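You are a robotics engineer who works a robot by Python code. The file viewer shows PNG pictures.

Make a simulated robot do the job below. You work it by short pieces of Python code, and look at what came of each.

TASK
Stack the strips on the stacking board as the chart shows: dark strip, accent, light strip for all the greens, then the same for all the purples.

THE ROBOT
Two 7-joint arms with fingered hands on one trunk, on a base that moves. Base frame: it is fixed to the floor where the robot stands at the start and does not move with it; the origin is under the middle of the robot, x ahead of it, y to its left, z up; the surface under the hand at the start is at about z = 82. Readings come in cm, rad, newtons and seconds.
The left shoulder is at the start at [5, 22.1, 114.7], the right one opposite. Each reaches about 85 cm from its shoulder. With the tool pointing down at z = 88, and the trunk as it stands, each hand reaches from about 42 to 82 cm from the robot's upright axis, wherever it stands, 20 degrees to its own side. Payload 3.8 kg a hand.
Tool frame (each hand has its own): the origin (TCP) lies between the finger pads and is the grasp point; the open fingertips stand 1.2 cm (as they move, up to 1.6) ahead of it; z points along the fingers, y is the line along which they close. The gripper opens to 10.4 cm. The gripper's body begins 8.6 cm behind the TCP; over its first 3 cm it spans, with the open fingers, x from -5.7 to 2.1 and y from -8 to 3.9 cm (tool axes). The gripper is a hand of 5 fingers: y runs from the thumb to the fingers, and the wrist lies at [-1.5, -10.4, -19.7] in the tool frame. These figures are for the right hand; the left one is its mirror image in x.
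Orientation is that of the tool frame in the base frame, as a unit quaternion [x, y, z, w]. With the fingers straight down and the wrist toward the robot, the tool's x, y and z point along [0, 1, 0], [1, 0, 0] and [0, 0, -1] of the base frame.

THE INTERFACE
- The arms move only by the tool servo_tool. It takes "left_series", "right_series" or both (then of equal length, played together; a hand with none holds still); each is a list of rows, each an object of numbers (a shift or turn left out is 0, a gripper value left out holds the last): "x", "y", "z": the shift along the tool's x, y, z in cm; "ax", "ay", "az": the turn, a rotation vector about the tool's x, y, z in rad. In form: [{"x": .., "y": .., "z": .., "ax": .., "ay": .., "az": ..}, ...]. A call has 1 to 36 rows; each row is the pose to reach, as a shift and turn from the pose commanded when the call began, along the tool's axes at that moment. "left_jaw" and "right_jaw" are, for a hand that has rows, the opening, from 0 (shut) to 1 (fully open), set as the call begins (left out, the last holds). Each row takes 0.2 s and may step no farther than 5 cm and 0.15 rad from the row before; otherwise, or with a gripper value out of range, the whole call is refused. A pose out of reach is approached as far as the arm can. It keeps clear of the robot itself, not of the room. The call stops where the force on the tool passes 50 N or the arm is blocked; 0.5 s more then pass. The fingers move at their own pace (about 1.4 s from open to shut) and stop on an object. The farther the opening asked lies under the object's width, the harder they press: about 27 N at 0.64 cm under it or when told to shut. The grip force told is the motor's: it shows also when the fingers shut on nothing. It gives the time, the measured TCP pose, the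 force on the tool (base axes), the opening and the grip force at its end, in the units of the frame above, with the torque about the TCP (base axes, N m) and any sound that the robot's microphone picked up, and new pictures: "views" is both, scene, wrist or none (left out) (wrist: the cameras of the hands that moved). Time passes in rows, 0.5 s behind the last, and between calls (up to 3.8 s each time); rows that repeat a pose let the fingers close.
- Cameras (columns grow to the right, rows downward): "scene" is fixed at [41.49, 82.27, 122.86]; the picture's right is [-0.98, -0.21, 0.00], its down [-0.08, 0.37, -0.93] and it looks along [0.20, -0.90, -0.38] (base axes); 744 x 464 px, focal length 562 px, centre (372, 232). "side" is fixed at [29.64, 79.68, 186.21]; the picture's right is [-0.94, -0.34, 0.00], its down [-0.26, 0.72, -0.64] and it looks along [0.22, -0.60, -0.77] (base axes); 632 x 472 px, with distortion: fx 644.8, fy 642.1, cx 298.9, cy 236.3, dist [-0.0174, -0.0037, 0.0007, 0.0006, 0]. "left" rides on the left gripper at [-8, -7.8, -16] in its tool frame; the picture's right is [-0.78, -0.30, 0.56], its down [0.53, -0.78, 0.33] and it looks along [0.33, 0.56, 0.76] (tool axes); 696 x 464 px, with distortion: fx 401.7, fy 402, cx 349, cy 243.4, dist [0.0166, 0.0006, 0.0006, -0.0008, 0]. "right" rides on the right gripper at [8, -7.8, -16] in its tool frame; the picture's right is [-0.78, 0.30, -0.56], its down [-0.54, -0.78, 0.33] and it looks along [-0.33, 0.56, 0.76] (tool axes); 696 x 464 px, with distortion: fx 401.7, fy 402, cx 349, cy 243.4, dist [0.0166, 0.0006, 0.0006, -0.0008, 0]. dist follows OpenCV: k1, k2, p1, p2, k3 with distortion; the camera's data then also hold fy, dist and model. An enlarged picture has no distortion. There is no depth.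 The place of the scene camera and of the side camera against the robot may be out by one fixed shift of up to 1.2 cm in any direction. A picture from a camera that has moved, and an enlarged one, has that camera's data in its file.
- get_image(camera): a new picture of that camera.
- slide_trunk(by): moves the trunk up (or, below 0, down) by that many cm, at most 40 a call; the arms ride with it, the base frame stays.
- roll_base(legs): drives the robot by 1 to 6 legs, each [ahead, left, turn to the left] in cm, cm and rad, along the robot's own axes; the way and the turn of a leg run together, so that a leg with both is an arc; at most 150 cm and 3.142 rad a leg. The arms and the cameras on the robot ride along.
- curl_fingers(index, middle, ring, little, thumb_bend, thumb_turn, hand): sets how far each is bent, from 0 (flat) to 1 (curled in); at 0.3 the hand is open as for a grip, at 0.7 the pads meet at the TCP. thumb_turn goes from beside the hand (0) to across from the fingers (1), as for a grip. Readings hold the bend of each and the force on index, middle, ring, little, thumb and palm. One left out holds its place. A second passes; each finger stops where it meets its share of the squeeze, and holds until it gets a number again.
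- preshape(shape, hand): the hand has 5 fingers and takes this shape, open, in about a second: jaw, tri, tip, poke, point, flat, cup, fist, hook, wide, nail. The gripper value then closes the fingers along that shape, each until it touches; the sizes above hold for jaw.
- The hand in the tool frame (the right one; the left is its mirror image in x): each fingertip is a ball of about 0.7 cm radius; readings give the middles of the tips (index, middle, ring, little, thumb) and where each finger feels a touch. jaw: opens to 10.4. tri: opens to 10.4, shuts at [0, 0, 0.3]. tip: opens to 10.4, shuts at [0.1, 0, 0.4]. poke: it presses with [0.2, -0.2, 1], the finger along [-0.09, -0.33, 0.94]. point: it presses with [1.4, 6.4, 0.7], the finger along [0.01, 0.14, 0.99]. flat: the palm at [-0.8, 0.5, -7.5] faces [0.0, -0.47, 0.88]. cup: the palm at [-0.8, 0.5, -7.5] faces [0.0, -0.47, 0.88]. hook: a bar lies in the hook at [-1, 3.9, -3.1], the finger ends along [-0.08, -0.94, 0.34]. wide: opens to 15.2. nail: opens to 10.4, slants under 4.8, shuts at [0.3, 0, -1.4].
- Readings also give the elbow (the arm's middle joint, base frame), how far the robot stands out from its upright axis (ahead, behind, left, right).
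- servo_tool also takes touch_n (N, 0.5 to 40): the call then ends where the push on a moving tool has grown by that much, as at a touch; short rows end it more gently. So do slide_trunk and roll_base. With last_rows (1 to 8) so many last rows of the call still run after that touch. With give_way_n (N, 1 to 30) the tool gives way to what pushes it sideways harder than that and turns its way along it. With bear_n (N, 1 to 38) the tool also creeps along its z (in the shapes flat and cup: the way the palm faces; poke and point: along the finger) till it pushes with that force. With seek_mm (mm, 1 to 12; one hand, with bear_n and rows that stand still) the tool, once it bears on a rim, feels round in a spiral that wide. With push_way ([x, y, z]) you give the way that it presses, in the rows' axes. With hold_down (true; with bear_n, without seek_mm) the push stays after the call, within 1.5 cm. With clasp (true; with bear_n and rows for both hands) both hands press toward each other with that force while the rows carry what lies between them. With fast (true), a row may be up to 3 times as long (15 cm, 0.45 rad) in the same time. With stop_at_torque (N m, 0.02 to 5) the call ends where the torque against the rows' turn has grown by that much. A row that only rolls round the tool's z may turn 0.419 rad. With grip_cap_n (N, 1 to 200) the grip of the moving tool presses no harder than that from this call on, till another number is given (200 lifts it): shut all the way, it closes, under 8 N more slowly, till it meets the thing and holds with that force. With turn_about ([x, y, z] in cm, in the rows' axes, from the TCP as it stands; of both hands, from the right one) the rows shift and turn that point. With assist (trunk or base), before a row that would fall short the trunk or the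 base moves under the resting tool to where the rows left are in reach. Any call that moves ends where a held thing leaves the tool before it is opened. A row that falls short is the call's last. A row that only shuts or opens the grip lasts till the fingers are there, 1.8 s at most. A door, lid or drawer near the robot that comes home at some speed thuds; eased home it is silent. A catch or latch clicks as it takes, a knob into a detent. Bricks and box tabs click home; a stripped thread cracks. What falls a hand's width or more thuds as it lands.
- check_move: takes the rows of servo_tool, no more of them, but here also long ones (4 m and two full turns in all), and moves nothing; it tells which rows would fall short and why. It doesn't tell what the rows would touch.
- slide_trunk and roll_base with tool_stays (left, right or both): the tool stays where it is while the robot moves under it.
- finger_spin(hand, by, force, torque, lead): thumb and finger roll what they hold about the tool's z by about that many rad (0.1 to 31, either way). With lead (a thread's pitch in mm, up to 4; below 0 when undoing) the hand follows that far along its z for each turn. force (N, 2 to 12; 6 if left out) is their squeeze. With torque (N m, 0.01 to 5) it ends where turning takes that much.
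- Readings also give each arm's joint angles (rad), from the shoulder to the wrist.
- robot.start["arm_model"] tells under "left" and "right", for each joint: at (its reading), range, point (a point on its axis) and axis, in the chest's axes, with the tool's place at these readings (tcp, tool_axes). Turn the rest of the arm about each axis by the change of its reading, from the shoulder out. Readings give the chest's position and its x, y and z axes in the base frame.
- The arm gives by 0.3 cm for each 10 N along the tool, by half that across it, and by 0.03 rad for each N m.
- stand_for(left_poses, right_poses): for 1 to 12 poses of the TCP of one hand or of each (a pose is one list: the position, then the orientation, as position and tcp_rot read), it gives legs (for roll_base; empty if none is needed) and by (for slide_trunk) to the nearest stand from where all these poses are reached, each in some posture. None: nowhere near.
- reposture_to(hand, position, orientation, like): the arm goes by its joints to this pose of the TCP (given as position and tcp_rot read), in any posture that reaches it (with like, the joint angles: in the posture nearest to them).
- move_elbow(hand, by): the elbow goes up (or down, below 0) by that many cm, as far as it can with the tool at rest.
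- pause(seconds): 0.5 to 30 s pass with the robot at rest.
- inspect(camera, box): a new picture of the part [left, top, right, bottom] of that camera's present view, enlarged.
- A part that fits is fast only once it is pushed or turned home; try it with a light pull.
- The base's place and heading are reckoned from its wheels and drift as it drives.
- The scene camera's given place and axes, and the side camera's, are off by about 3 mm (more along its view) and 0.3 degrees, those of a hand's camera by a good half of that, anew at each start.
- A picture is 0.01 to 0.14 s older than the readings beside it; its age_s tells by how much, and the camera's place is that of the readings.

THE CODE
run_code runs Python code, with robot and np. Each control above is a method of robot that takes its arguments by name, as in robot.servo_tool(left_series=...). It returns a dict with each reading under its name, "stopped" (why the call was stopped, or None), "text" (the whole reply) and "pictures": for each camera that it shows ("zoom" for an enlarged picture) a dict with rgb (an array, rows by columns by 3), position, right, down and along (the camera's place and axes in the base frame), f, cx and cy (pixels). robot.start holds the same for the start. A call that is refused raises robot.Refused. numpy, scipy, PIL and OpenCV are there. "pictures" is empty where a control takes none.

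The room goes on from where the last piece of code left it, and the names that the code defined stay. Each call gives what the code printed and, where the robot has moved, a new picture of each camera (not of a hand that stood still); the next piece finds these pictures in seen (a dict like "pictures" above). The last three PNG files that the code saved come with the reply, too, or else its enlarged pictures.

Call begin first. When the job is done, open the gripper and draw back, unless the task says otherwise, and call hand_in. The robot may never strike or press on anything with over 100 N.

Request:
begin()

```text
The code runs in /workdir/runs/start0.
time_s: 0.0
left_position: [43.3, 24.3, 107.61]
left_tcp_rot: [0.707, 0.707, -0.001, 0.0]
left_contact_force: [0.1, 1.4, -0.1]
left_wrist_torque: [0.02, 0.02, 0.01]
left_grip_width: 10.38
left_grip_force: 0.0
left_shape: jaw
left_bend: [0.3, 0.3, 0.3, 0.3, 0.3, 0.97]
left_finger forces: [0.0, 0.1, 0.0, 0.0, 0.0, 0.1]
left_fingertips: [[-0.61, 5.77, 0.32], [1.11, 5.87, 0.44], [2.85, 6.02, 0.0], [4.27, 5.65, -1.92], [0.06, -5.94, 0.23]]
left_joint angles: [0.906, 0.857, -0.178, 2.304, 0.995, -2.009, 0.712]
left_elbow: [20.65, 43.61, 102.73]
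right_position: [47.69, -13.97, 104.34]
right_tcp_rot: [0.708, 0.706, 0.0, 0.0]
right_contact_force: [0.0, 0.7, 0.1]
right_wrist_torque: [0.0, 0.0, -0.01]
right_grip_width: 10.34
right_grip_force: 0.1
right_shape: jaw
right_bend: [0.3, 0.3, 0.3, 0.3, 0.3, 0.97]
right_finger forces: [0.1, 0.0, 0.0, 0.0, 0.0, 0.0]
right_fingertips: [[0.67, 5.8, 0.29], [-1.18, 5.89, 0.4], [-2.8, 5.96, 0.06], [-4.29, 5.77, -1.89], [0.02, -5.89, 0.22]]
right_joint angles: [1.548, 0.918, -1.091, 2.175, 1.079, -1.663, 1.115]
right_elbow: [24.55, -43.79, 112.86]
trunk travel left (down, up): [-22.5, 23.1]
robot x, y, heading: [-0.2, -0.67, 0.001]
stands out: [55.3, 31.6, 51.8, 50.9]
chest position: [1.04, 0.06, 115.2]
chest axes: [[0.99, 0.0, -0.1411], [0.0, 1.0, 0.0], [0.1411, 0.0, 0.99]]
at 0 s; pictures: scene, right, left, side
```

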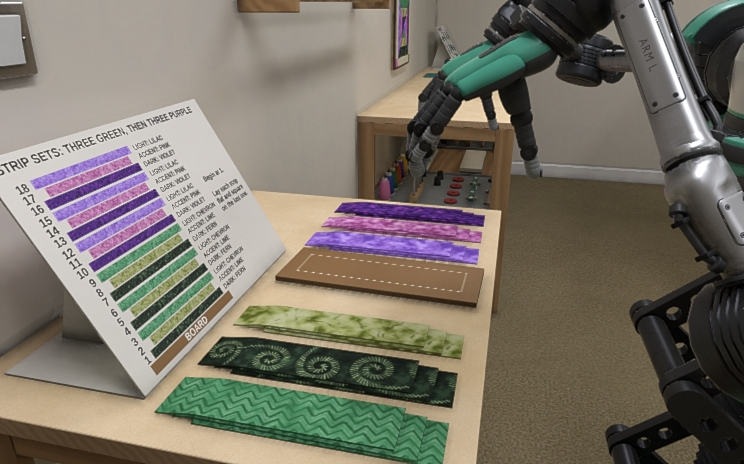

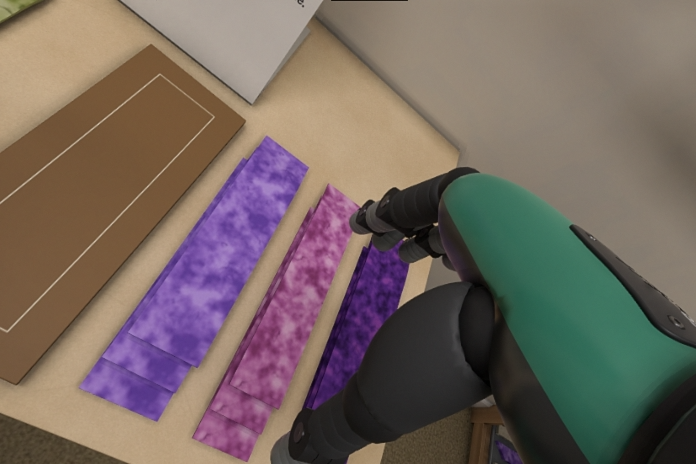

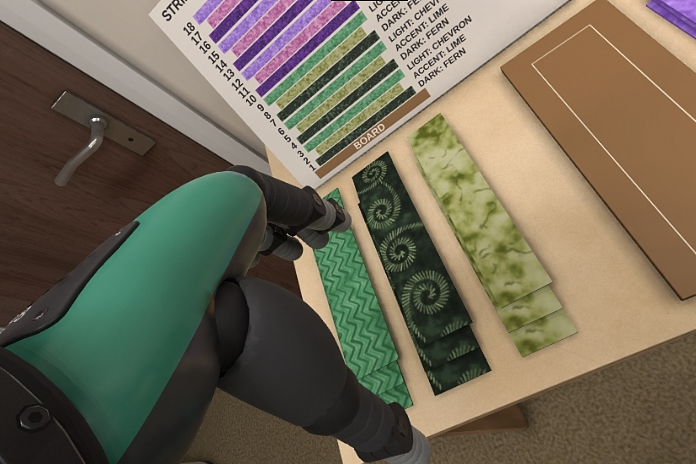

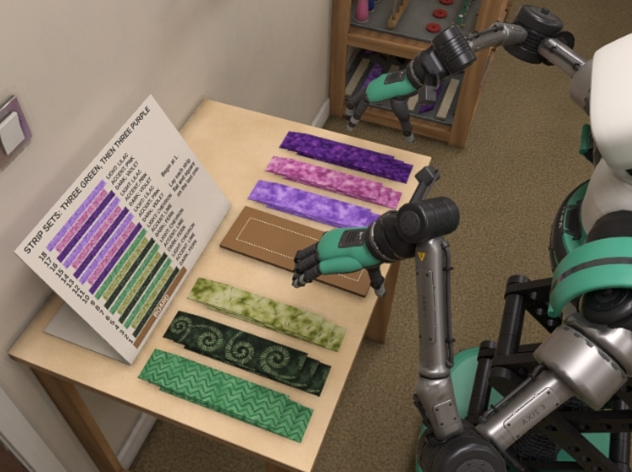

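```python
print(robot.start.keys())
r=robot.inspect(camera="scene", box=[0,90,300,410])
from PIL import Image
Image.fromarray(r["pictures"]["zoom"]["rgb"]).save("a.png")
r=robot.inspect(camera="scene", box=[140,280,500,464])
Image.fromarray(r["pictures"]["zoom"]["rgb"]).save("b.png")
r=robot.inspect(camera="scene", box=[260,180,520,320])
Image.fromarray(r["pictures"]["zoom"]["rgb"]).save("c.png")
print(r["text"])
print({k:v for k,v in r["pictures"]["zoom"].items() if k!="rgb"})
print(robot.start["arm_model"])
for c,p in robot.start["pictures"].items(): print(c,{k:v for k,v in p.items() if k!="rgb"})
```

```text
dict_keys(['stopped', 'text', 'time_s', 'left_position', 'left_tcp_rot', 'left_contact_force', 'left_wrist_torque', 'left_grip_width', 'left_grip_force', 'left_shape', 'left_bend', 'left_finger forces', 'left_fingertips', 'left_joint angles', 'left_elbow', 'right_position', 'right_tcp_rot', 'right_contact_force', 'right_wrist_torque', 'right_grip_width', 'right_grip_force', 'right_shape', 'right_bend', 'right_finger forces', 'right_fingertips', 'right_joint angles', 'right_elbow', 'trunk travel left (down, up)', 'robot x, y, heading', 'stands out', 'chest position', 'chest axes', 'pictures', 'arm_model'])
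2.86 times; it has an f, cx and cy of its own
{'position': array([ 41.49,  82.27, 122.86]), 'right': array([-0.9767, -0.2148,  0.    ]), 'down': array([-0.0812,  0.369 , -0.9259]), 'along': array([ 0.1989, -0.9043, -0.3778]), 'f': 1607.6, 'cx': 320.5, 'cy': 180.5, 'age_s': 0.052}
{'left': {'at': [0.90513, 0.85643, -0.17715, 2.30418, 0.99431, -2.00852, 0.71192], 'range': [[-1.15192, 2.96706], [-0.40143, 2.56563], [-2.56563, 2.56563], [0.03491, 2.51327], [-2.86234, 2.86234], [-2.00713, 2.00713], [-3.00197, 3.00197]], 'point': [[3.97, 15.21, 0.02], [3.97, 22.11, 0.02], [8.48, 28.73, -3.52], [21.13, 43.83, -9.74], [25.61, 39.05, -1.02], [29.72, 25.86, 16.49], [33.61, 25.86, 12.6]], 'axis': [[0.0, -1.0, 0.0], [0.6173, 0.0, 0.7867], [-0.5154, -0.7555, 0.4044], [0.4762, -0.6449, -0.5978], [-0.1843, 0.5915, -0.785], [-0.4613, -0.7573, -0.4623], [-0.7079, 0.0, 0.7063]], 'slides': [False, False, False, False, False, False, False], 'tcp': [42.82, 24.36, -1.58], 'tool_axes': [[-0.0002, 1.0, -0.0002], [0.9901, 0.0002, 0.1403], [0.1403, -0.0002, -0.9901]]}, 'right': {'at': [1.54846, 0.91892, -1.09083, 2.17381, 1.07879, -1.66295, 1.11579], 'range': [[-1.15192, 2.96706], [-0.40143, 2.56563], [-2.56563, 2.56563], [0.03491, 2.51327], [-2.86234, 2.86234], [-2.00713, 2.00713], [-3.00197, 3.00197]], 'point': [[3.97, -15.21, 0.02], [3.97, -22.11, 0.02], [9.28, -29.08, -0.1], [23.8, -43.73, 0.95], [29.05, -35.38, 5.6], [34.51, -15.44, 13.96], [38.41, -15.45, 10.08]], 'axis': [[0.0, -1.0, 0.0], [-0.0221, 0.0, -0.9998], [0.6066, -0.7949, -0.0134], [-0.3473, -0.2801, 0.8949], [0.245, 0.8941, 0.3749], [0.6337, -0.4403, 0.636], [0.7081, -0.0008, -0.7061]], 'slides': [False, False, False, False, False, False, False], 'tcp': [47.63, -13.96, -4.1], 'tool_axes': [[0.0013, 1.0, 0.0002], [0.9901, -0.0013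, 0.1405], [0.1405, 0.0, -0.9901]]}}
scene {'position': array([ 41.49,  82.27, 122.86]), 'right': array([-0.9767, -0.2148,  0.    ]), 'down': array([-0.0812,  0.369 , -0.9259]), 'along': array([ 0.1989, -0.9043, -0.3778]), 'f': 561.8, 'cx': 372.0, 'cy': 232.0, 'age_s': 0.052}
right {'position': array([ 40.09,  -5.9 , 120.18]), 'right': array([ 0.2968, -0.7762,  0.5563]), 'down': array([-0.7774, -0.5346, -0.3313]), 'along': array([ 0.5546, -0.3342, -0.762 ]), 'f': 401.7, 'cx': 349.0, 'cy': 243.4, 'fy': 402.0, 'dist': array([ 0.0166,  0.0006,  0.0006, -0.0008,  0.    ]), 'model': 'radial', 'age_s': 0.053}
left {'position': array([ 35.59,  16.32, 123.51]), 'right': array([-0.2966, -0.7763, -0.5561]), 'down': array([-0.7769,  0.5348, -0.3322]), 'along': array([ 0.5553,  0.3334, -0.7618]), 'f': 401.7, 'cx': 349.0, 'cy': 243.4, 'fy': 402.0, 'dist': array([ 0.0166,  0.0006,  0.0006, -0.0008,  0.    ]), 'model': 'radial', 'age_s': 0.052}
side {'position': array([ 29.64,  79.68, 186.21]), 'right': array([-0.9392, -0.3433,  0.    ]), 'down': array([-0.2645,  0.7237, -0.6374]), 'along': array([ 0.2188, -0.5987, -0.7706]), 'f': 644.8, 'cx': 298.9, 'cy': 236.3, 'fy': 642.1, 'dist': array([-0.0174, -0.0037,  0.0007,  0.0006,  0.    ]), 'model': 'radial', 'age_s': 0.041}
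at 0 s; pictures: a.png, b.png, c.png
```

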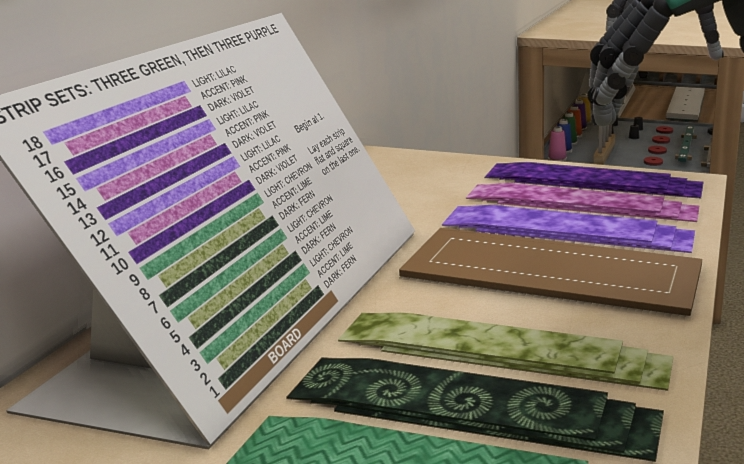

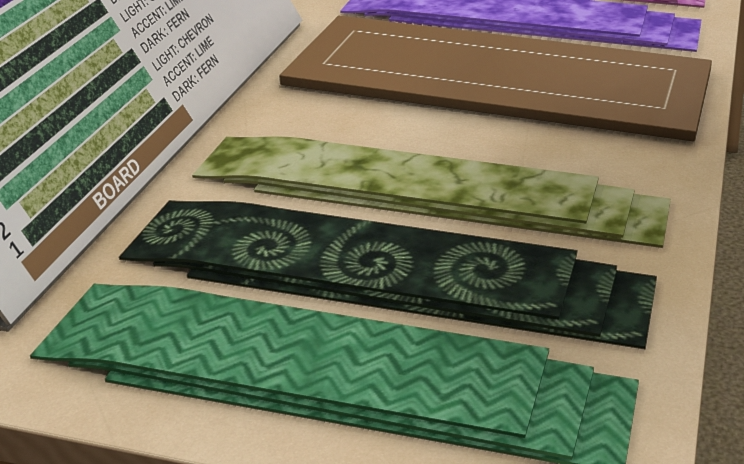

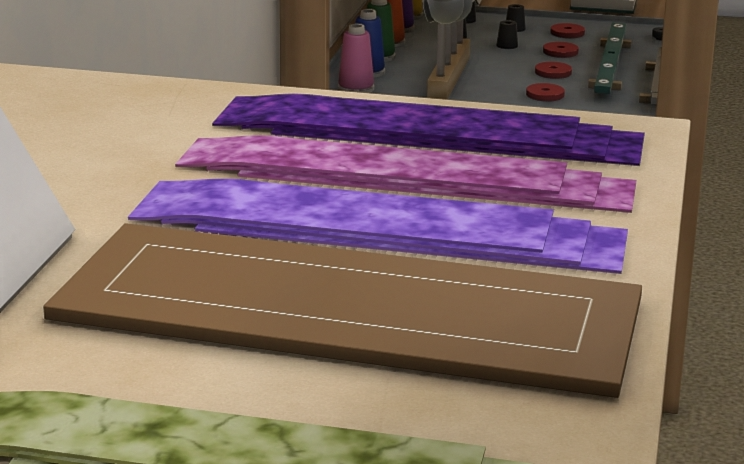

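```python
import cv2
from scipy.spatial.transform import Rotation as Rot
np.set_printoptions(precision=2, suppress=True, linewidth=150)
def proj(p, P):
    P=np.asarray(P,float); d=P-np.array(p["position"])
    x=d@np.array(p["right"]); y=d@np.array(p["down"]); z=d@np.array(p["along"])
    x=x/z;y=y/z
    if "dist" in p:
        k1,k2,p1,p2,k3=p["dist"]; r2=x*x+y*y; f=1+k1*r2+k2*r2*r2+k3*r2**3
        x,y=x*f+2*p1*x*y+p2*(r2+2*x*x), y*f+p1*(r2+2*y*y)+2*p2*x*y
    return np.stack([p["f"]*x+p["cx"], p.get("fy",p["f"])*y+p["cy"]],-1)
def ray(p,u,v):
    if "dist" in p:
        K=np.array([[p["f"],0,p["cx"]],[0,p.get("fy",p["f"]),p["cy"]],[0,0,1.]])
        x,y=cv2.undistortPoints(np.array([[[u,v]]],float),K,np.array(p["dist"],float))[0,0]
    else: x=(u-p["cx"])/p["f"]; y=(v-p["cy"])/p["f"]
    d=x*np.array(p["right"])+y*np.array(p["down"])+np.array(p["along"])
    return np.array(p["position"],float), d/np.linalg.norm(d)
def onz(p,u,v,z):
    o,d=ray(p,u,v); return o+d*(z-o[2])/d[2]
def tri(obs):
    A=np.zeros((3,3));b=np.zeros(3)
    for p,u,v in obs:
        o,d=ray(p,u,v);M=np.eye(3)-np.outer(d,d);A+=M;b+=M@o
    X=np.linalg.solve(A,b)
    return X,[np.round(proj(p,X)-[u,v],1) for p,u,v in obs]
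def topdown(p,z,x0=30,x1=75,y0=-45,y1=45,s=12,grid=5):
    # picture: up=+x, left=+y
    xs=np.arange(x1,x0,-1/s); ys=np.arange(y1,y0,-1/s)
    Y,X=np.meshgrid(ys,xs); P=np.stack([X,Y,np.full_like(X,z)],-1)
    uv=proj(p,P).astype(np.float32)
    dz=(P-np.array(p["position"]))@np.array(p["along"])
    uv[dz<=0]=-100
    im=cv2.remap(p["rgb"],uv[...,0]-0.5,uv[...,1]-0.5,cv2.INTER_CUBIC)
    if grid:
        for x in np.arange(np.ceil(x0/grid)*grid,x1,grid):
            r=int(round((x1-x)*s)); cv2.line(im,(0,r),(12,r),(255,0,0),1); cv2.putText(im,"%g"%x,(13,r+4),0,0.4,(255,0,0),1)
            for y in np.arange(np.ceil(y0/grid)*grid,y1,grid):
                c=int(round((y1-y)*s)); cv2.drawMarker(im,(c,r),(255,0,0),cv2.MARKER_CROSS,5,1)
        for y in np.arange(np.ceil(y0/grid)*grid,y1,grid):
            c=int(round((y1-y)*s)); cv2.putText(im,"%g"%y,(c-8,12),0,0.4,(255,0,0),1)
    return im
def save(im,n): Image.fromarray(im).save(n)
S=robot.start["pictures"]
save(topdown(S["left"],82),"a.png");save(topdown(S["right"],82),"b.png");save(topdown(S["side"],82),"c.png")
print(tri([(S["left"],501,68),(S["scene"],275,276)]))
print(tri([(S["right"],246,121),(S["scene"],303,247)]))
print(tri([(S["right"],160,74),(S["left"],532,65),(S["scene"],296,270)]))
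print(tri([(S["right"],151,44),(S["left"],501,68)]))
print(tri([(S["right"],158,421),(S["scene"],480,249)]))
print(tri([(S["left"],524,356),(S["scene"],461,359)]))
```

```text
(array([74.11,  6.85, 82.47]), [array([0.7, 1.3]), array([-0.8, -0.8])])
(array([73.3 , -4.66, 82.64]), [array([-0.7,  0.9]), array([-0.6, -0.5])])
(array([71.3 ,  4.6 , 82.84]), [array([0.8, 1.8]), array([-1.2,  1.8]), array([-0.5, -1.2])])
(array([73.38,  7.05, 83.54]), [array([-0.1,  0.3]), array([-0.1, -0.3])])
(array([ 42.45, -12.57,  81.68]), [array([-0.6,  1.1]), array([-0.5, -0.1])])
(array([43.48, 21.92, 81.45]), [array([0.9, 1.7]), array([-1.3, -0.4])])
at 0 s; pictures: a.png, b.png, c.png
```

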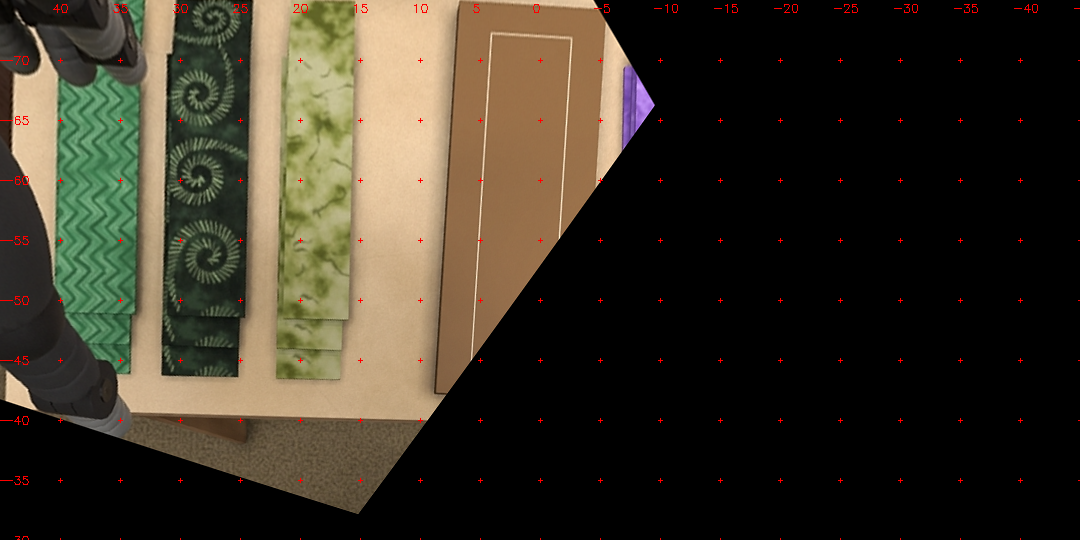

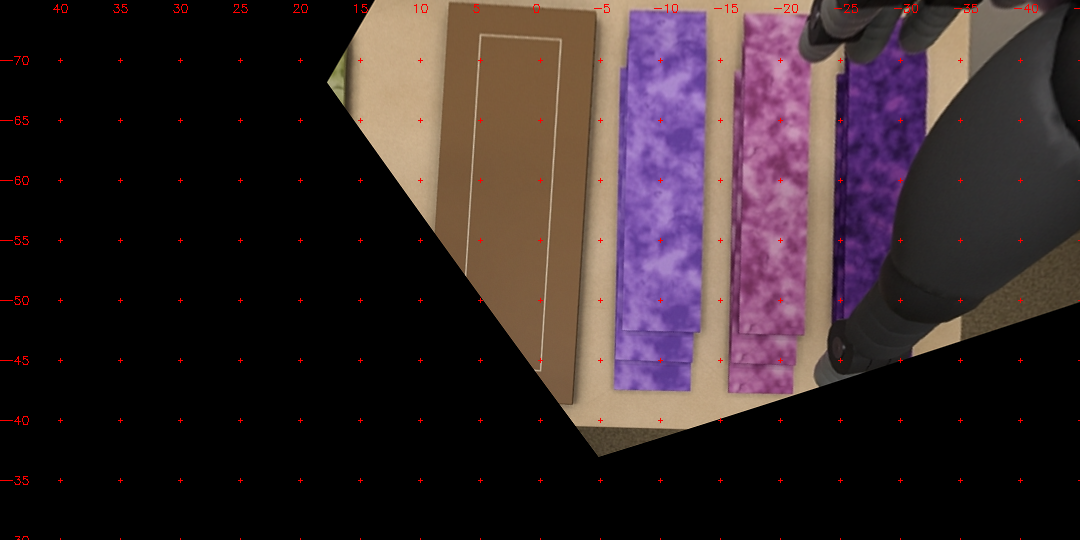

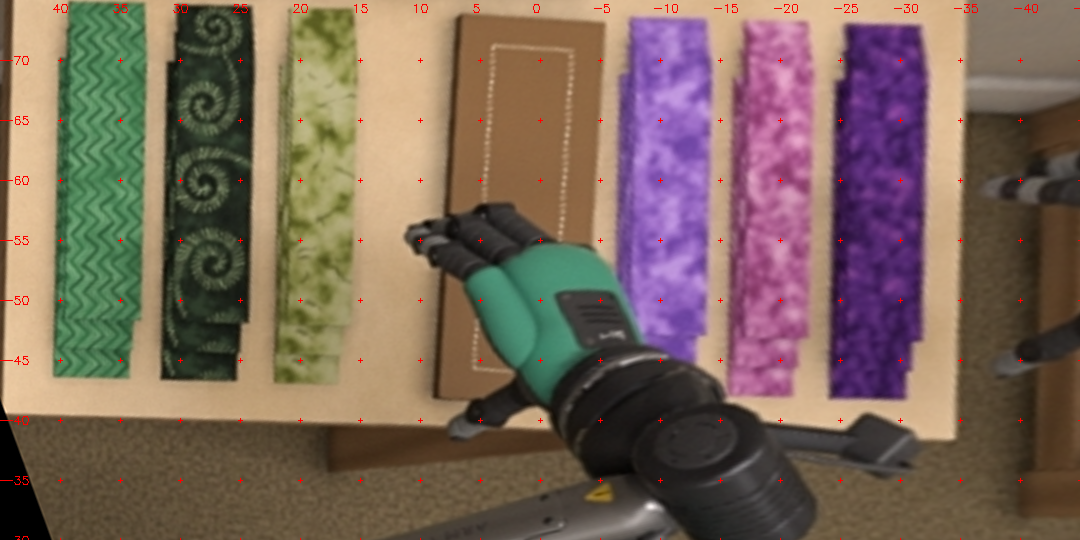

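```python
def zoom(cam,box,n=None):
    r=robot.inspect(camera=cam, box=[int(b) for b in box]); p=r["pictures"]["zoom"]
    if n: save(p["rgb"],n)
    return p
z1=zoom("scene",[145,345,269,422],"a.png")
z2=zoom("scene",[360,340,484,417],"b.png")
z3=zoom("scene",[185,295,309,372],"c.png")
```

```text
at 0 s; pictures: a.png, b.png, c.png
```

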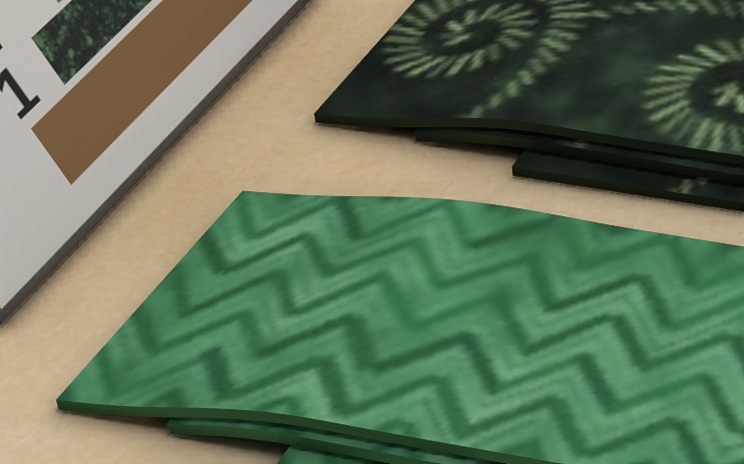

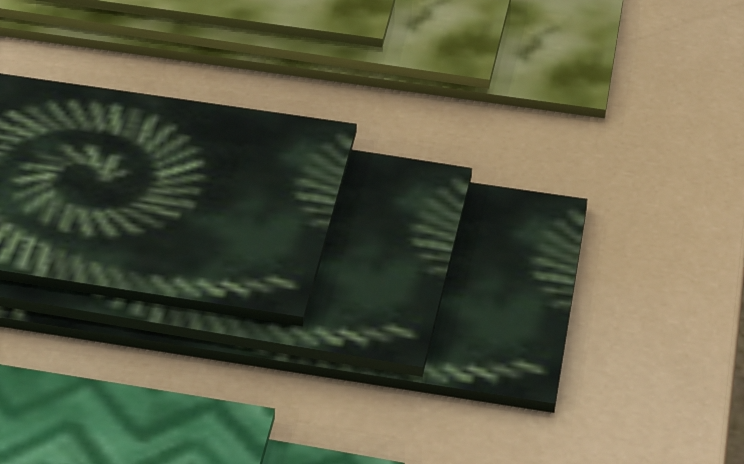

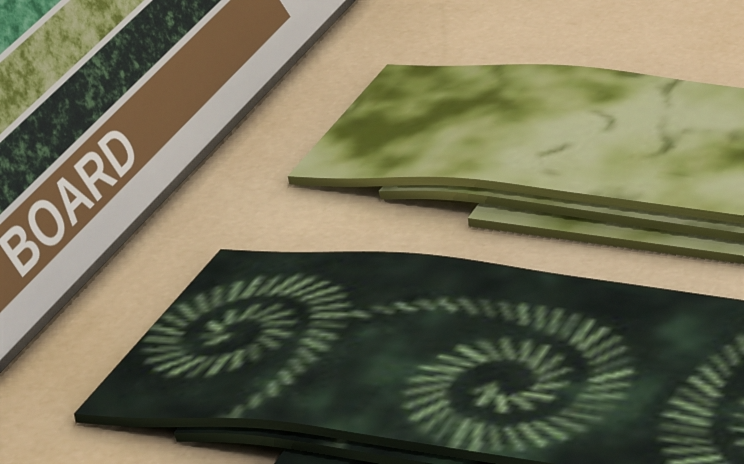

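```python
ST={"r":robot.start}
def upd(r):
    ST["r"]=r; return r
def pose(h):
    r=ST["r"]; return np.array(r[h+"_position"],float), Rot.from_quat(r[h+"_tcp_rot"])
R0=Rot.from_matrix(np.array([[0,1,0],[1,0,0],[0,0,-1]]).T)
def RR(yaw=0,pitch=0,roll=0):
    # yaw about base z, pitch about base y (deg), roll about base x
    return Rot.from_euler("z",yaw,degrees=True)*Rot.from_euler("y",pitch,degrees=True)*Rot.from_euler("x",roll,degrees=True)*R0
def mkrow(p0,Rr,p,R):
    d=Rr.inv().apply(np.array(p,float)-p0); a=(Rr.inv()*R).as_rotvec()
    return dict(x=float(d[0]),y=float(d[1]),z=float(d[2]),ax=float(a[0]),ay=float(a[1]),az=float(a[2]))
def rows_path(h,way,step=3.0,astep=0.12):
    p0,Rr=pose(h); rows=[]; pc,Rc=p0,Rr
    for w in way:
        p=np.array(w[0],float); R=w[1] if w[1] is not None else Rc
        st=w[2] if len(w)>2 else step
        rv=(Rc.inv()*R).as_rotvec()
        n=max(1,int(np.ceil(np.linalg.norm(p-pc)/st-1e-6)),int(np.ceil(np.linalg.norm(rv)/astep-1e-6)))
        for i in range(1,n+1):
            rows.append(mkrow(p0,Rr,pc+(p-pc)*i/n,Rc*Rot.from_rotvec(rv*i/n)))
        pc,Rc=p,R
    return rows
def brief(r,h):
    print(h,"t",r["time_s"],"p",r[h+"_position"],"F",r[h+"_contact_force"],"w",r[h+"_grip_width"],"gf",r[h+"_grip_force"],"ff",r[h+"_finger forces"],"stop",r["stopped"])
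def path(h,way,step=3.0,jaw=None,quiet=False,**kw):
    rows=rows_path(h,way,step)
    a={h+"_series":rows}
    if jaw is not None: a[h+"_jaw"]=jaw
    r=upd(robot.servo_tool(**a,**kw))
    if not quiet: brief(r,h)
    return r
def goto(h,p,R=None,**kw): return path(h,[(p,R)],**kw)
def still(h,n=1,jaw=None,quiet=False,**kw):
    a={h+"_series":[{"x":0}]*n}
    if jaw is not None: a[h+"_jaw"]=jaw
    r=upd(robot.servo_tool(**a,**kw))
    if not quiet: brief(r,h)
    return r
def img(c): 
    r=robot.get_image(camera=c); return r["pictures"][c]
for sh in ["tri","tip"]:
    r=upd(robot.preshape(shape=sh,hand="left"))
    for j in [0.4,0.2,0.0]:
        r=still("left",1,jaw=j); print(sh,j,r["left_fingertips"],r["left_bend"])
for P in [(50,28,83),(72,28,83),(50,37,83),(72,37,83),(46,2.5,84),(70,1,84),(70,1,110),(50,28,110)]:
    p0,Rr=pose("left")
    print(P,robot.check_move(left_series=[mkrow(p0,Rr,P,R0)])["text"][:300])
for P in [(50,-28,83),(72,-28,83),(46,2.5,84),(70,1,84),(70,1,115),(50,-28,110)]:
    p0,Rr=pose("right")
    print(P,robot.check_move(right_series=[mkrow(p0,Rr,P,R0)])["text"][:300])
```

```text
left t 2.6 p [43.3, 24.3, 107.61] F [-0.8, 0.4, 0.4] w 3.9 gf 0.1 ff [0.1, 0.0, 0.0, 0.1, 0.0, 0.1] stop None
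tri 0.4 [[-0.88, 2.66, 0.39], [0.81, 2.76, 0.44], [2.51, -0.71, -5.47], [3.62, -0.82, -6.23], [-0.03, -2.74, 0.27]] [0.55, 0.55, 0.95, 0.96, 0.55, 1.0]
left t 3.9 p [43.3, 24.3, 107.61] F [0.3, -0.1, 0.4] w 1.97 gf 0.0 ff [0.0, 0.0, 0.0, 0.0, 0.0, 0.1] stop None
tri 0.2 [[-0.92, 1.63, 0.4], [0.93, 1.63, 0.25], [2.5, -0.67, -5.59], [3.62, -0.82, -6.23], [0.02, -1.58, 0.24]] [0.64, 0.64, 0.95, 0.96, 0.63, 1.0]
left t 5.3 p [43.3, 24.3, 107.61] F [-0.5, -0.9, -0.9] w 0.0 gf 27.4 ff [0.0, 0.0, 0.1, 0.0, 0.0, 0.0] stop None
tri 0.0 [[-0.66, 0.49, 0.39], [0.89, 0.29, 0.34], [2.5, -0.68, -5.84], [3.6, -0.73, -6.36], [0.06, -0.06, 0.23]] [0.7, 0.71, 0.96, 0.98, 0.7, 1.0]
left t 8.2 p [43.3, 24.3, 107.61] F [-0.1, -0.5, 0.1] w 4.09 gf 0.0 ff [0.0, 0.0, 0.0, 0.1, 0.0, 0.1] stop None
tip 0.4 [[-0.01, 2.85, 0.42], [0.88, -0.25, -4.65], [2.51, -0.71, -5.53], [3.64, -0.87, -6.24], [-0.02, -2.89, 0.25]] [0.54, 0.93, 0.95, 0.96, 0.55, 1.0]
left t 9.7 p [43.3, 24.3, 107.61] F [0.1, -0.1, -0.2] w 1.65 gf 0.0 ff [0.0, 0.0, 0.0, 0.0, 0.0, 0.0] stop None
tip 0.2 [[0.02, 1.68, 0.39], [0.93, -0.32, -4.84], [2.51, -0.71, -5.53], [3.68, -0.85, -6.21], [0.0, -1.76, 0.3]] [0.62, 0.93, 0.95, 0.96, 0.63, 1.0]
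left t 11.0 p [43.3, 24.3, 107.61] F [0.6, -0.8, 0.4] w 0.01 gf 27.1 ff [0.0, 0.1, 0.1, 0.1, 0.0, 0.0] stop None
tip 0.0 [[-0.49, -0.3, 0.23], [0.97, -0.28, -4.95], [2.53, -0.73, -5.68], [3.58, -0.82, -6.37], [0.49, -0.05, -0.01]] [0.72, 0.95, 0.96, 0.98, 0.7, 1.0]
(50, 28, 83) every row is in reach
left fingertips at the last pose, as now bent (base frame): [[49.4, 27.6, 82.9], [49.7, 29.0, 88.0], [49.3, 30.6, 88.7], [49.2, 31.7, 89.4], [50.3, 28.6, 83.1]]
(72, 28, 83) every row is in reach
left fingertips at the last pose, as now bent (base frame): [[71.3, 27.7, 83.0], [71.7, 29.0, 88.0], [71.3, 30.6, 88.7], [71.2, 31.7, 89.4], [72.4, 28.6, 83.1]]
(50, 37, 83) every row is in reach
left fingertips at the last pose, as now bent (base frame): [[49.1, 36.7, 83.0], [49.7, 38.0, 88.0], [49.3, 39.6, 88.8], [49.2, 40.7, 89.4], [50.4, 37.6, 83.1]]
(72, 37, 83) every row is in reach
left fingertips at the last pose, as now bent (base frame): [[71.1, 36.7, 83.1], [71.7, 38.0, 88.1], [71.3, 39.6, 88.9], [71.2, 40.7, 89.5], [72.4, 37.6, 83.2]]
(46, 2.5, 84) every row is in reach
left fingertips at the last pose, as now bent (base frame): [[45.1, 2.2, 84.1], [45.7, 3.5, 89.0], [45.3, 5.1, 89.8], [45.2, 6.2, 90.4], [46.5, 3.2, 84.2]]
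(70, 1, 84) every row is in reach
left fingertips at the last pose, as now bent (base frame): [[69.0, 0.7, 84.1], [69.7, 2.0, 89.0], [69.3, 3.6, 89.8], [69.2, 4.7, 90.4], [70.5, 1.7, 84.2]]
(70, 1, 110) every row is in reach
left fingertips at the last pose, as now bent (base frame): [[69.0, 0.7, 110.1], [69.7, 2.0, 115.0], [69.3, 3.6, 115.8], [69.2, 4.7, 116.4], [70.5, 1.7, 110.2]]
(50, 28, 110) every row is in reach
left fingertips at the last pose, as now bent (base frame): [[49.0, 27.7, 110.1], [49.7, 29.0, 115.0], [49.3, 30.6, 115.8], [49.2, 31.7, 116.4], [50.5, 28.7, 110.2]]
(50, -28, 83) every row is in reach
right fingertips at the last pose, as now bent (base frame): [[55.8, -27.4, 82.8], [55.9, -29.1, 82.7], [55.9, -30.8, 83.1], [55.7, -32.3, 85.0], [44.1, -28.0, 82.9]]
(72, -28, 83) every row is in reach
right fingertips at the last pose, as now bent (base frame): [[77.8, -27.3, 82.8], [77.9, -29.0, 82.7], [77.9, -30.7, 83.1], [77.7, -32.2, 85.0], [66.1, -28.0, 82.9]]
(46, 2.5, 84) every row is in reach
right fingertips at the last pose, as now bent (base frame): [[51.8, 3.1, 83.8], [51.9, 1.4, 83.7], [51.9, -0.3, 84.1], [51.7, -1.8, 86.0], [40.1, 2.5, 83.9]]
(70, 1, 84) every row is in reach
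right fingertips at the last pose, as now bent (base frame): [[75.8, 1.7, 83.8], [75.9, 0.0, 83.7], [75.9, -1.7, 84.1], [75.7, -3.2, 86.0], [64.1, 1.0, 83.9]]
(70, 1, 115) every row is in reach
right fingertips at the last pose, as now bent (base frame): [[75.8, 1.7, 114.8], [75.9, 0.0, 114.7], [75.9, -1.7, 115.1], [75.7, -3.2, 117.0], [64.1, 1.0, 114.9]]
(50, -28, 110) every row is in reach
right fingertips at the last pose, as now bent (base frame): [[55.8, -27.4, 109.8], [55.9, -29.1, 109.7], [55.9, -30.8, 110.1], [55.7, -32.3, 112.0], [44.1, -28.0, 109.9]]
at 11 s; pictures: scene, left, side
```

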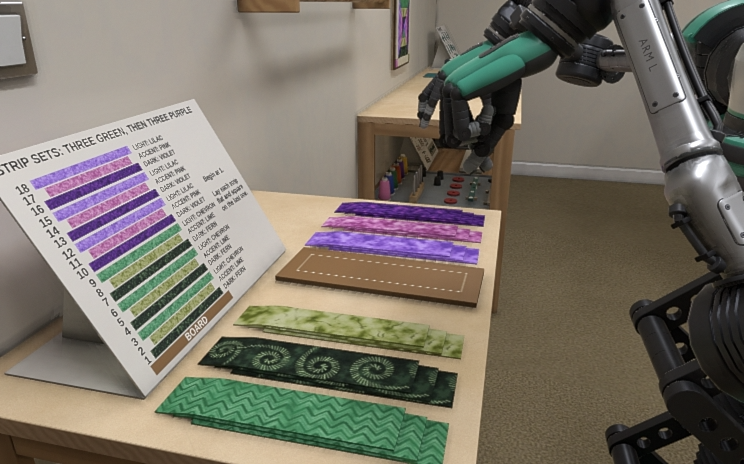

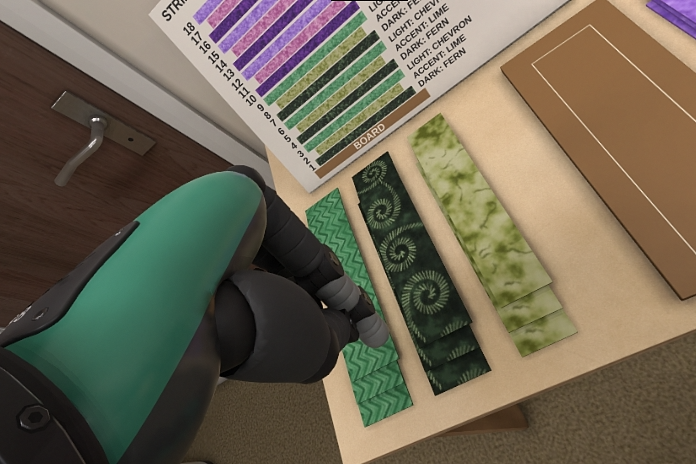

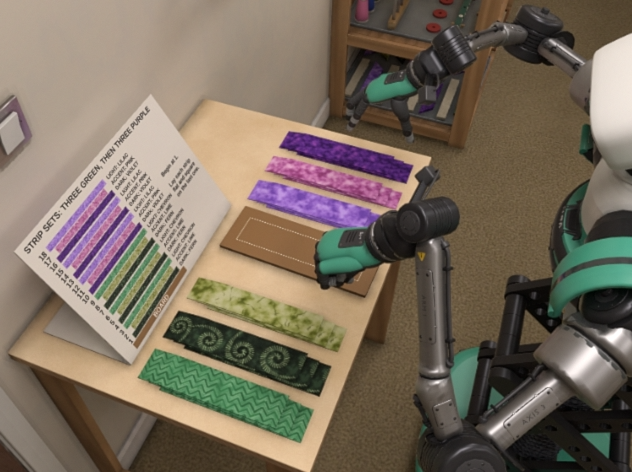

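```python
r=upd(robot.preshape(shape="tri",hand="left"))
still("left",1,jaw=0.3)
goto("left",(56,12.3,92),R0)
goto("left",(56,12.3,84.5),R0)
r=goto("left",(56,12.3,81.8),R0,step=0.1,touch_n=2)
print(r["text"])
r=upd(robot.pause(seconds=1)); brief(r,"left")
```

```text
left t 15.9 p [43.3, 24.3, 107.61] F [0.2, 0.3, -0.5] w 2.7 gf 0.3 ff [0.1, 0.1, 0.0, 0.0, 0.0, 0.0] stop None
left t 18.0 p [55.89, 12.31, 92.04] F [-0.6, 0.4, -0.4] w 2.81 gf 0.0 ff [0.0, 0.0, 0.0, 0.0, 0.1, 0.0] stop None
left t 19.2 p [55.98, 12.32, 84.52] F [-0.1, -1.2, -0.4] w 2.81 gf 0.0 ff [0.0, 0.1, 0.1, 0.0, 0.0, 0.0] stop None
left t 22.8 p [56.21, 12.42, 83.23] F [0.6, 0.8, 0.6] w 3.37 gf 0.1 ff [0.0, 0.1, 0.0, 0.0, 0.1, 0.0] stop stopped in row 16 (left hand): the force on the tool changed by as much as was asked; the commanded pose now lies on the row's line, as far along as the tool got
time_s: 22.8
left_position: [56.21, 12.42, 83.23]
left_tcp_rot: [0.707, 0.707, 0.003, 0.0]
left_contact_force: [0.6, 0.8, 0.6]
left_wrist_torque: [-0.01, -0.01, -0.01]
left_grip_width: 3.37
left_grip_force: 0.1
left_shape: tri
left_bend: [0.59, 0.58, 0.95, 0.96, 0.56, 1.0]
left_finger forces: [0.0, 0.1, 0.0, 0.0, 0.1, 0.0]
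left_fingertips: [[-0.78, 2.22, 0.37], [0.86, 2.25, 0.4], [2.51, -0.73, -5.51], [3.6, -0.8, -6.2], [-0.04, -2.5, 0.15]]
left_joint angles: [0.864, 0.614, -0.878, 1.806, 0.445, -1.375, 0.864]
left_elbow: [23.04, 37.03, 97.38]
right_position: [47.71, -13.97, 104.29]
right_tcp_rot: [0.708, 0.706, -0.001, 0.0]
right_contact_force: [-0.7, 0.5, 0.5]
right_wrist_torque: [-0.01, 0.03, 0.0]
right_grip_width: 10.34
right_grip_force: 0.1
right_shape: jaw
right_bend: [0.3, 0.3, 0.3, 0.3, 0.3, 0.97]
right_finger forces: [0.1, 0.1, 0.0, 0.1, 0.1, 0.1]
right_fingertips: [[0.67, 5.8, 0.29], [-1.18, 5.89, 0.4], [-2.8, 5.96, 0.06], [-4.29, 5.77, -1.89], [0.02, -5.89, 0.22]]
right_joint angles: [1.546, 0.918, -1.093, 2.173, 1.077, -1.662, 1.115]
right_elbow: [24.55, -43.79, 112.86]
left joints allow a turn about the tool's z of: [2.618, -1.047]
trunk travel left (down, up): [-22.5, 23.1]
robot x, y, heading: [-0.2, -0.67, 0.001]
stands out: [62.3, 31.6, 44.9, 50.9]
chest position: [1.03, 0.06, 115.22]
chest axes: [[0.99, 0.0, -0.1408], [0.0, 1.0, 0.0], [0.1408, 0.0, 0.99]]
stopped in row 16 (left hand): the force on the tool changed by as much as was asked; the commanded pose now lies on the row's line, as far along as the tool got
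left t 23.8 p [56.22, 12.43, 83.23] F [0.2, 0.1, 0.2] w 3.39 gf 0.1 ff [0.1, 0.0, 0.0, 0.0, 0.1, 0.0] stop None
at 24 s; pictures: scene, left, side
```

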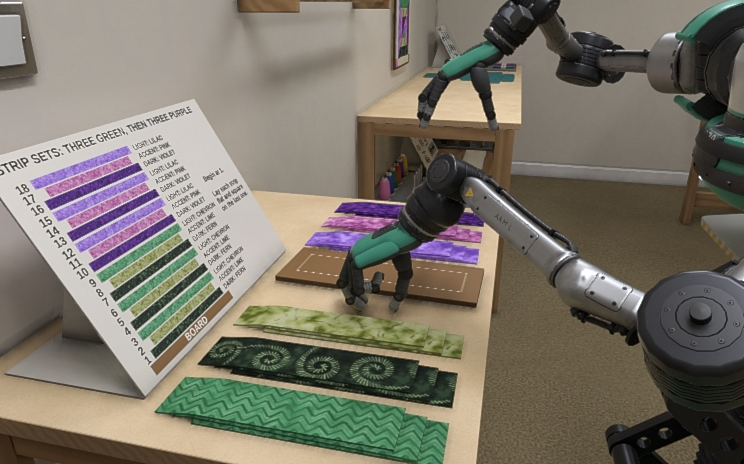

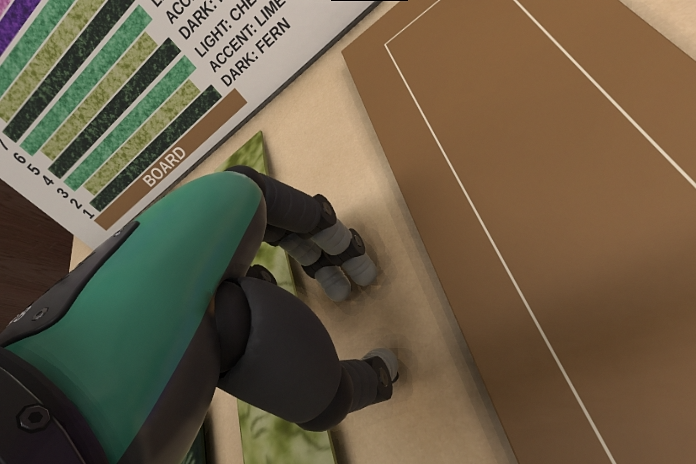

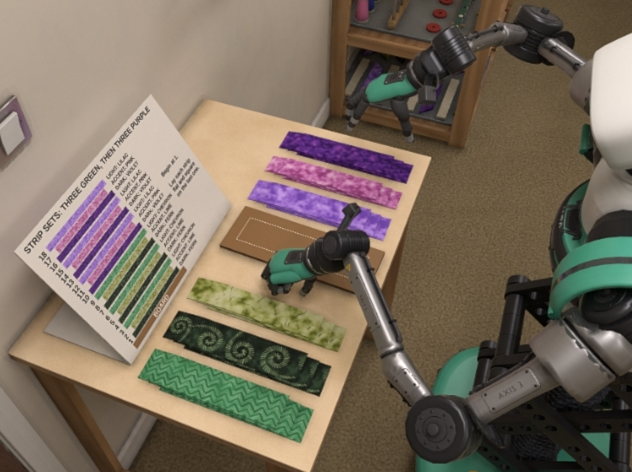

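```python
goto("left",(56,12.3,90),R0)
V={}
for nm,P in [("A",(48,36,103)),("B",(48,26,103)),("C",(48,12,103)),("D",(55,12,103))]:
    goto("left",P,R0); V[nm]=img("left")
save(topdown(V["A"],82.6,38,80,10,45,s=20),"a.png")
save(topdown(V["C"],83.0,38,80,-15,20,s=20),"b.png")
save(V["C"]["rgb"],"c.png")
```

```text
left t 24.8 p [55.95, 12.3, 90.22] F [-0.1, -1.0, 1.0] w 3.39 gf 0.1 ff [0.0, 0.0, 0.0, 0.1, 0.0, 0.0] stop None
left t 27.3 p [48.09, 36.16, 102.7] F [-0.4, 0.5, 0.4] w 3.4 gf 0.1 ff [0.0, 0.0, 0.1, 0.0, 0.0, 0.0] stop None
left t 28.6 p [47.99, 25.78, 103.1] F [0.2, 0.3, -0.5] w 3.4 gf 0.1 ff [0.0, 0.0, 0.0, 0.0, 0.0, 0.1] stop None
left t 30.1 p [47.92, 12.01, 103.01] F [0.0, 0.8, 0.3] w 3.4 gf 0.2 ff [0.1, 0.0, 0.1, 0.0, 0.1, 0.0] stop None
left t 31.2 p [55.08, 11.93, 102.94] F [0.2, 0.4, -0.2] w 3.4 gf 0.0 ff [0.0, 0.0, 0.0, 0.0, 0.1, 0.1] stop None
at 31 s; pictures: scene, left, side, a.png, b.png, c.png
```

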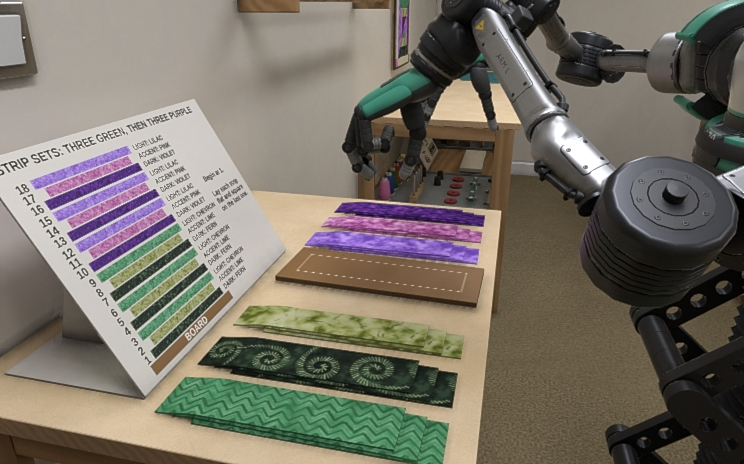

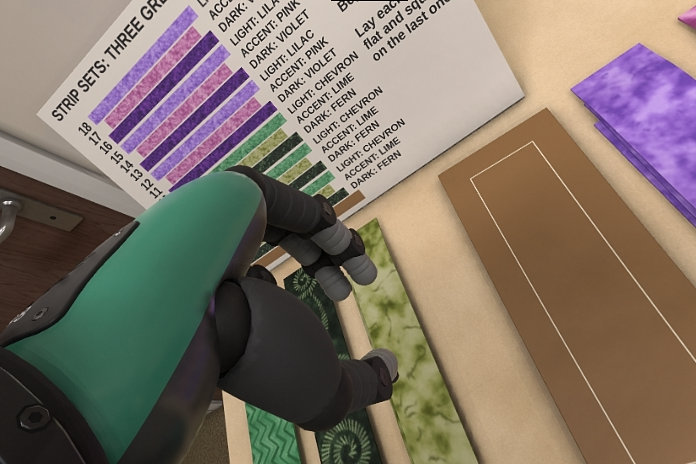

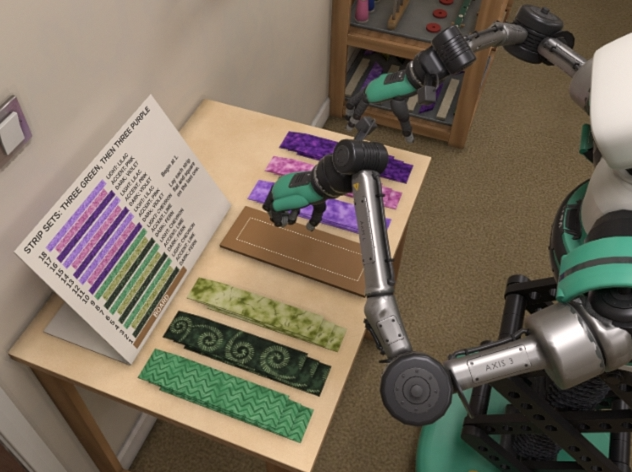

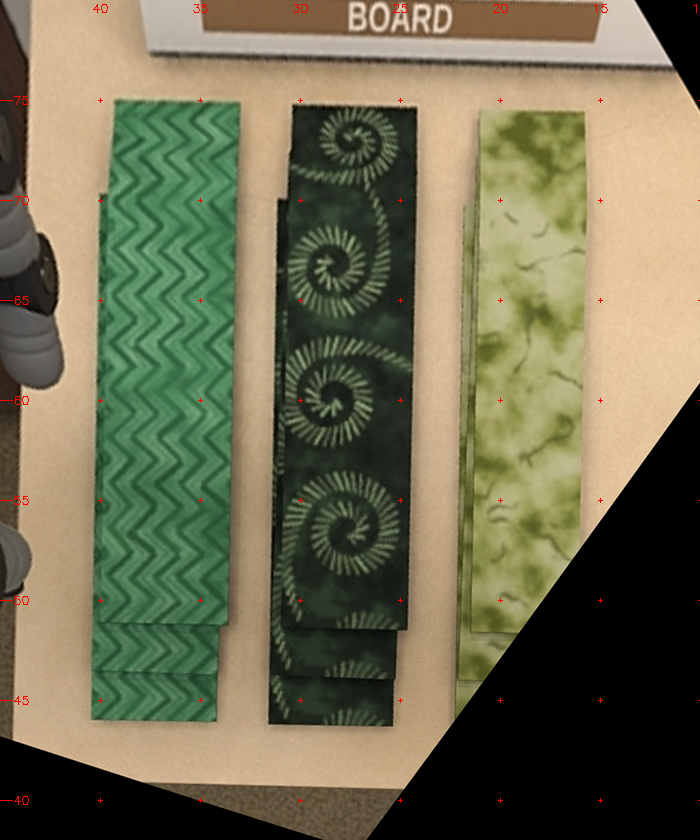

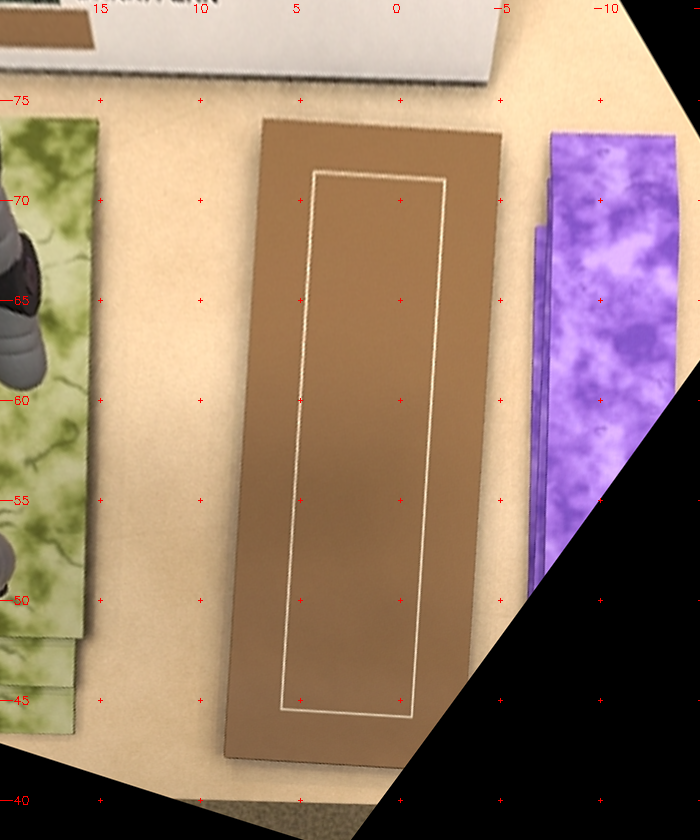

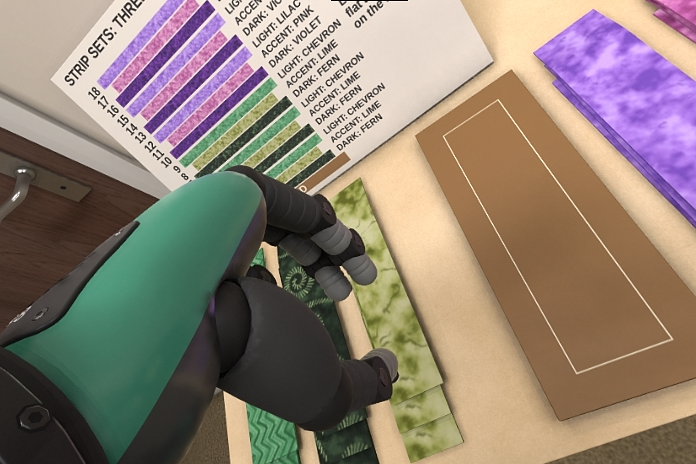

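```python
Rp=RR(-1.2)
goto("left",(51.7,27.8,92),Rp)
r=still("left",2,jaw=0.32); print(r["left_fingertips"])
goto("left",(51.7,27.8,85.0),Rp)
goto("left",(51.7,27.8,84.3),Rp)
r=still("left",8,bear_n=3); print(r["left_fingertips"])
zoom("scene",[320,290,480,420],"a.png")
```

```text
left t 33.1 p [51.78, 27.92, 92.06] F [-0.6, 0.2, 0.2] w 3.4 gf 0.0 ff [0.0, 0.1, 0.0, 0.0, 0.2, 0.1] stop None
left t 33.6 p [51.81, 27.92, 92.02] F [-0.1, -0.8, 0.3] w 3.51 gf 0.1 ff [0.0, 0.0, 0.1, 0.1, 0.0, 0.0] stop None
[[-0.71, 2.38, 0.4], [0.93, 2.39, 0.43], [2.51, -0.73, -5.51], [3.6, -0.8, -6.2], [-0.04, -2.5, 0.15]]
left t 34.8 p [51.53, 27.7, 85.06] F [0.7, -0.4, -0.1] w 3.51 gf 0.1 ff [0.0, 0.0, 0.0, 0.0, 0.1, 0.0] stop None
left t 35.6 p [51.73, 28.02, 84.3] F [-0.3, -0.1, 0.6] w 3.51 gf 0.1 ff [0.0, 0.0, 0.0, 0.1, 0.0, 0.0] stop None
left t 37.7 p [51.62, 27.96, 83.87] F [1.5, 0.3, 3.0] w 2.38 gf 1.1 ff [0.0, 0.0, 0.0, 0.0, 0.0, 0.1] stop None
[[-0.84, 1.9, 0.37], [0.89, 1.78, 0.27], [2.55, -0.62, -6.16], [3.69, -0.68, -6.7], [-0.07, -1.73, 0.19]]
at 38 s; pictures: scene, left, side, a.png
```

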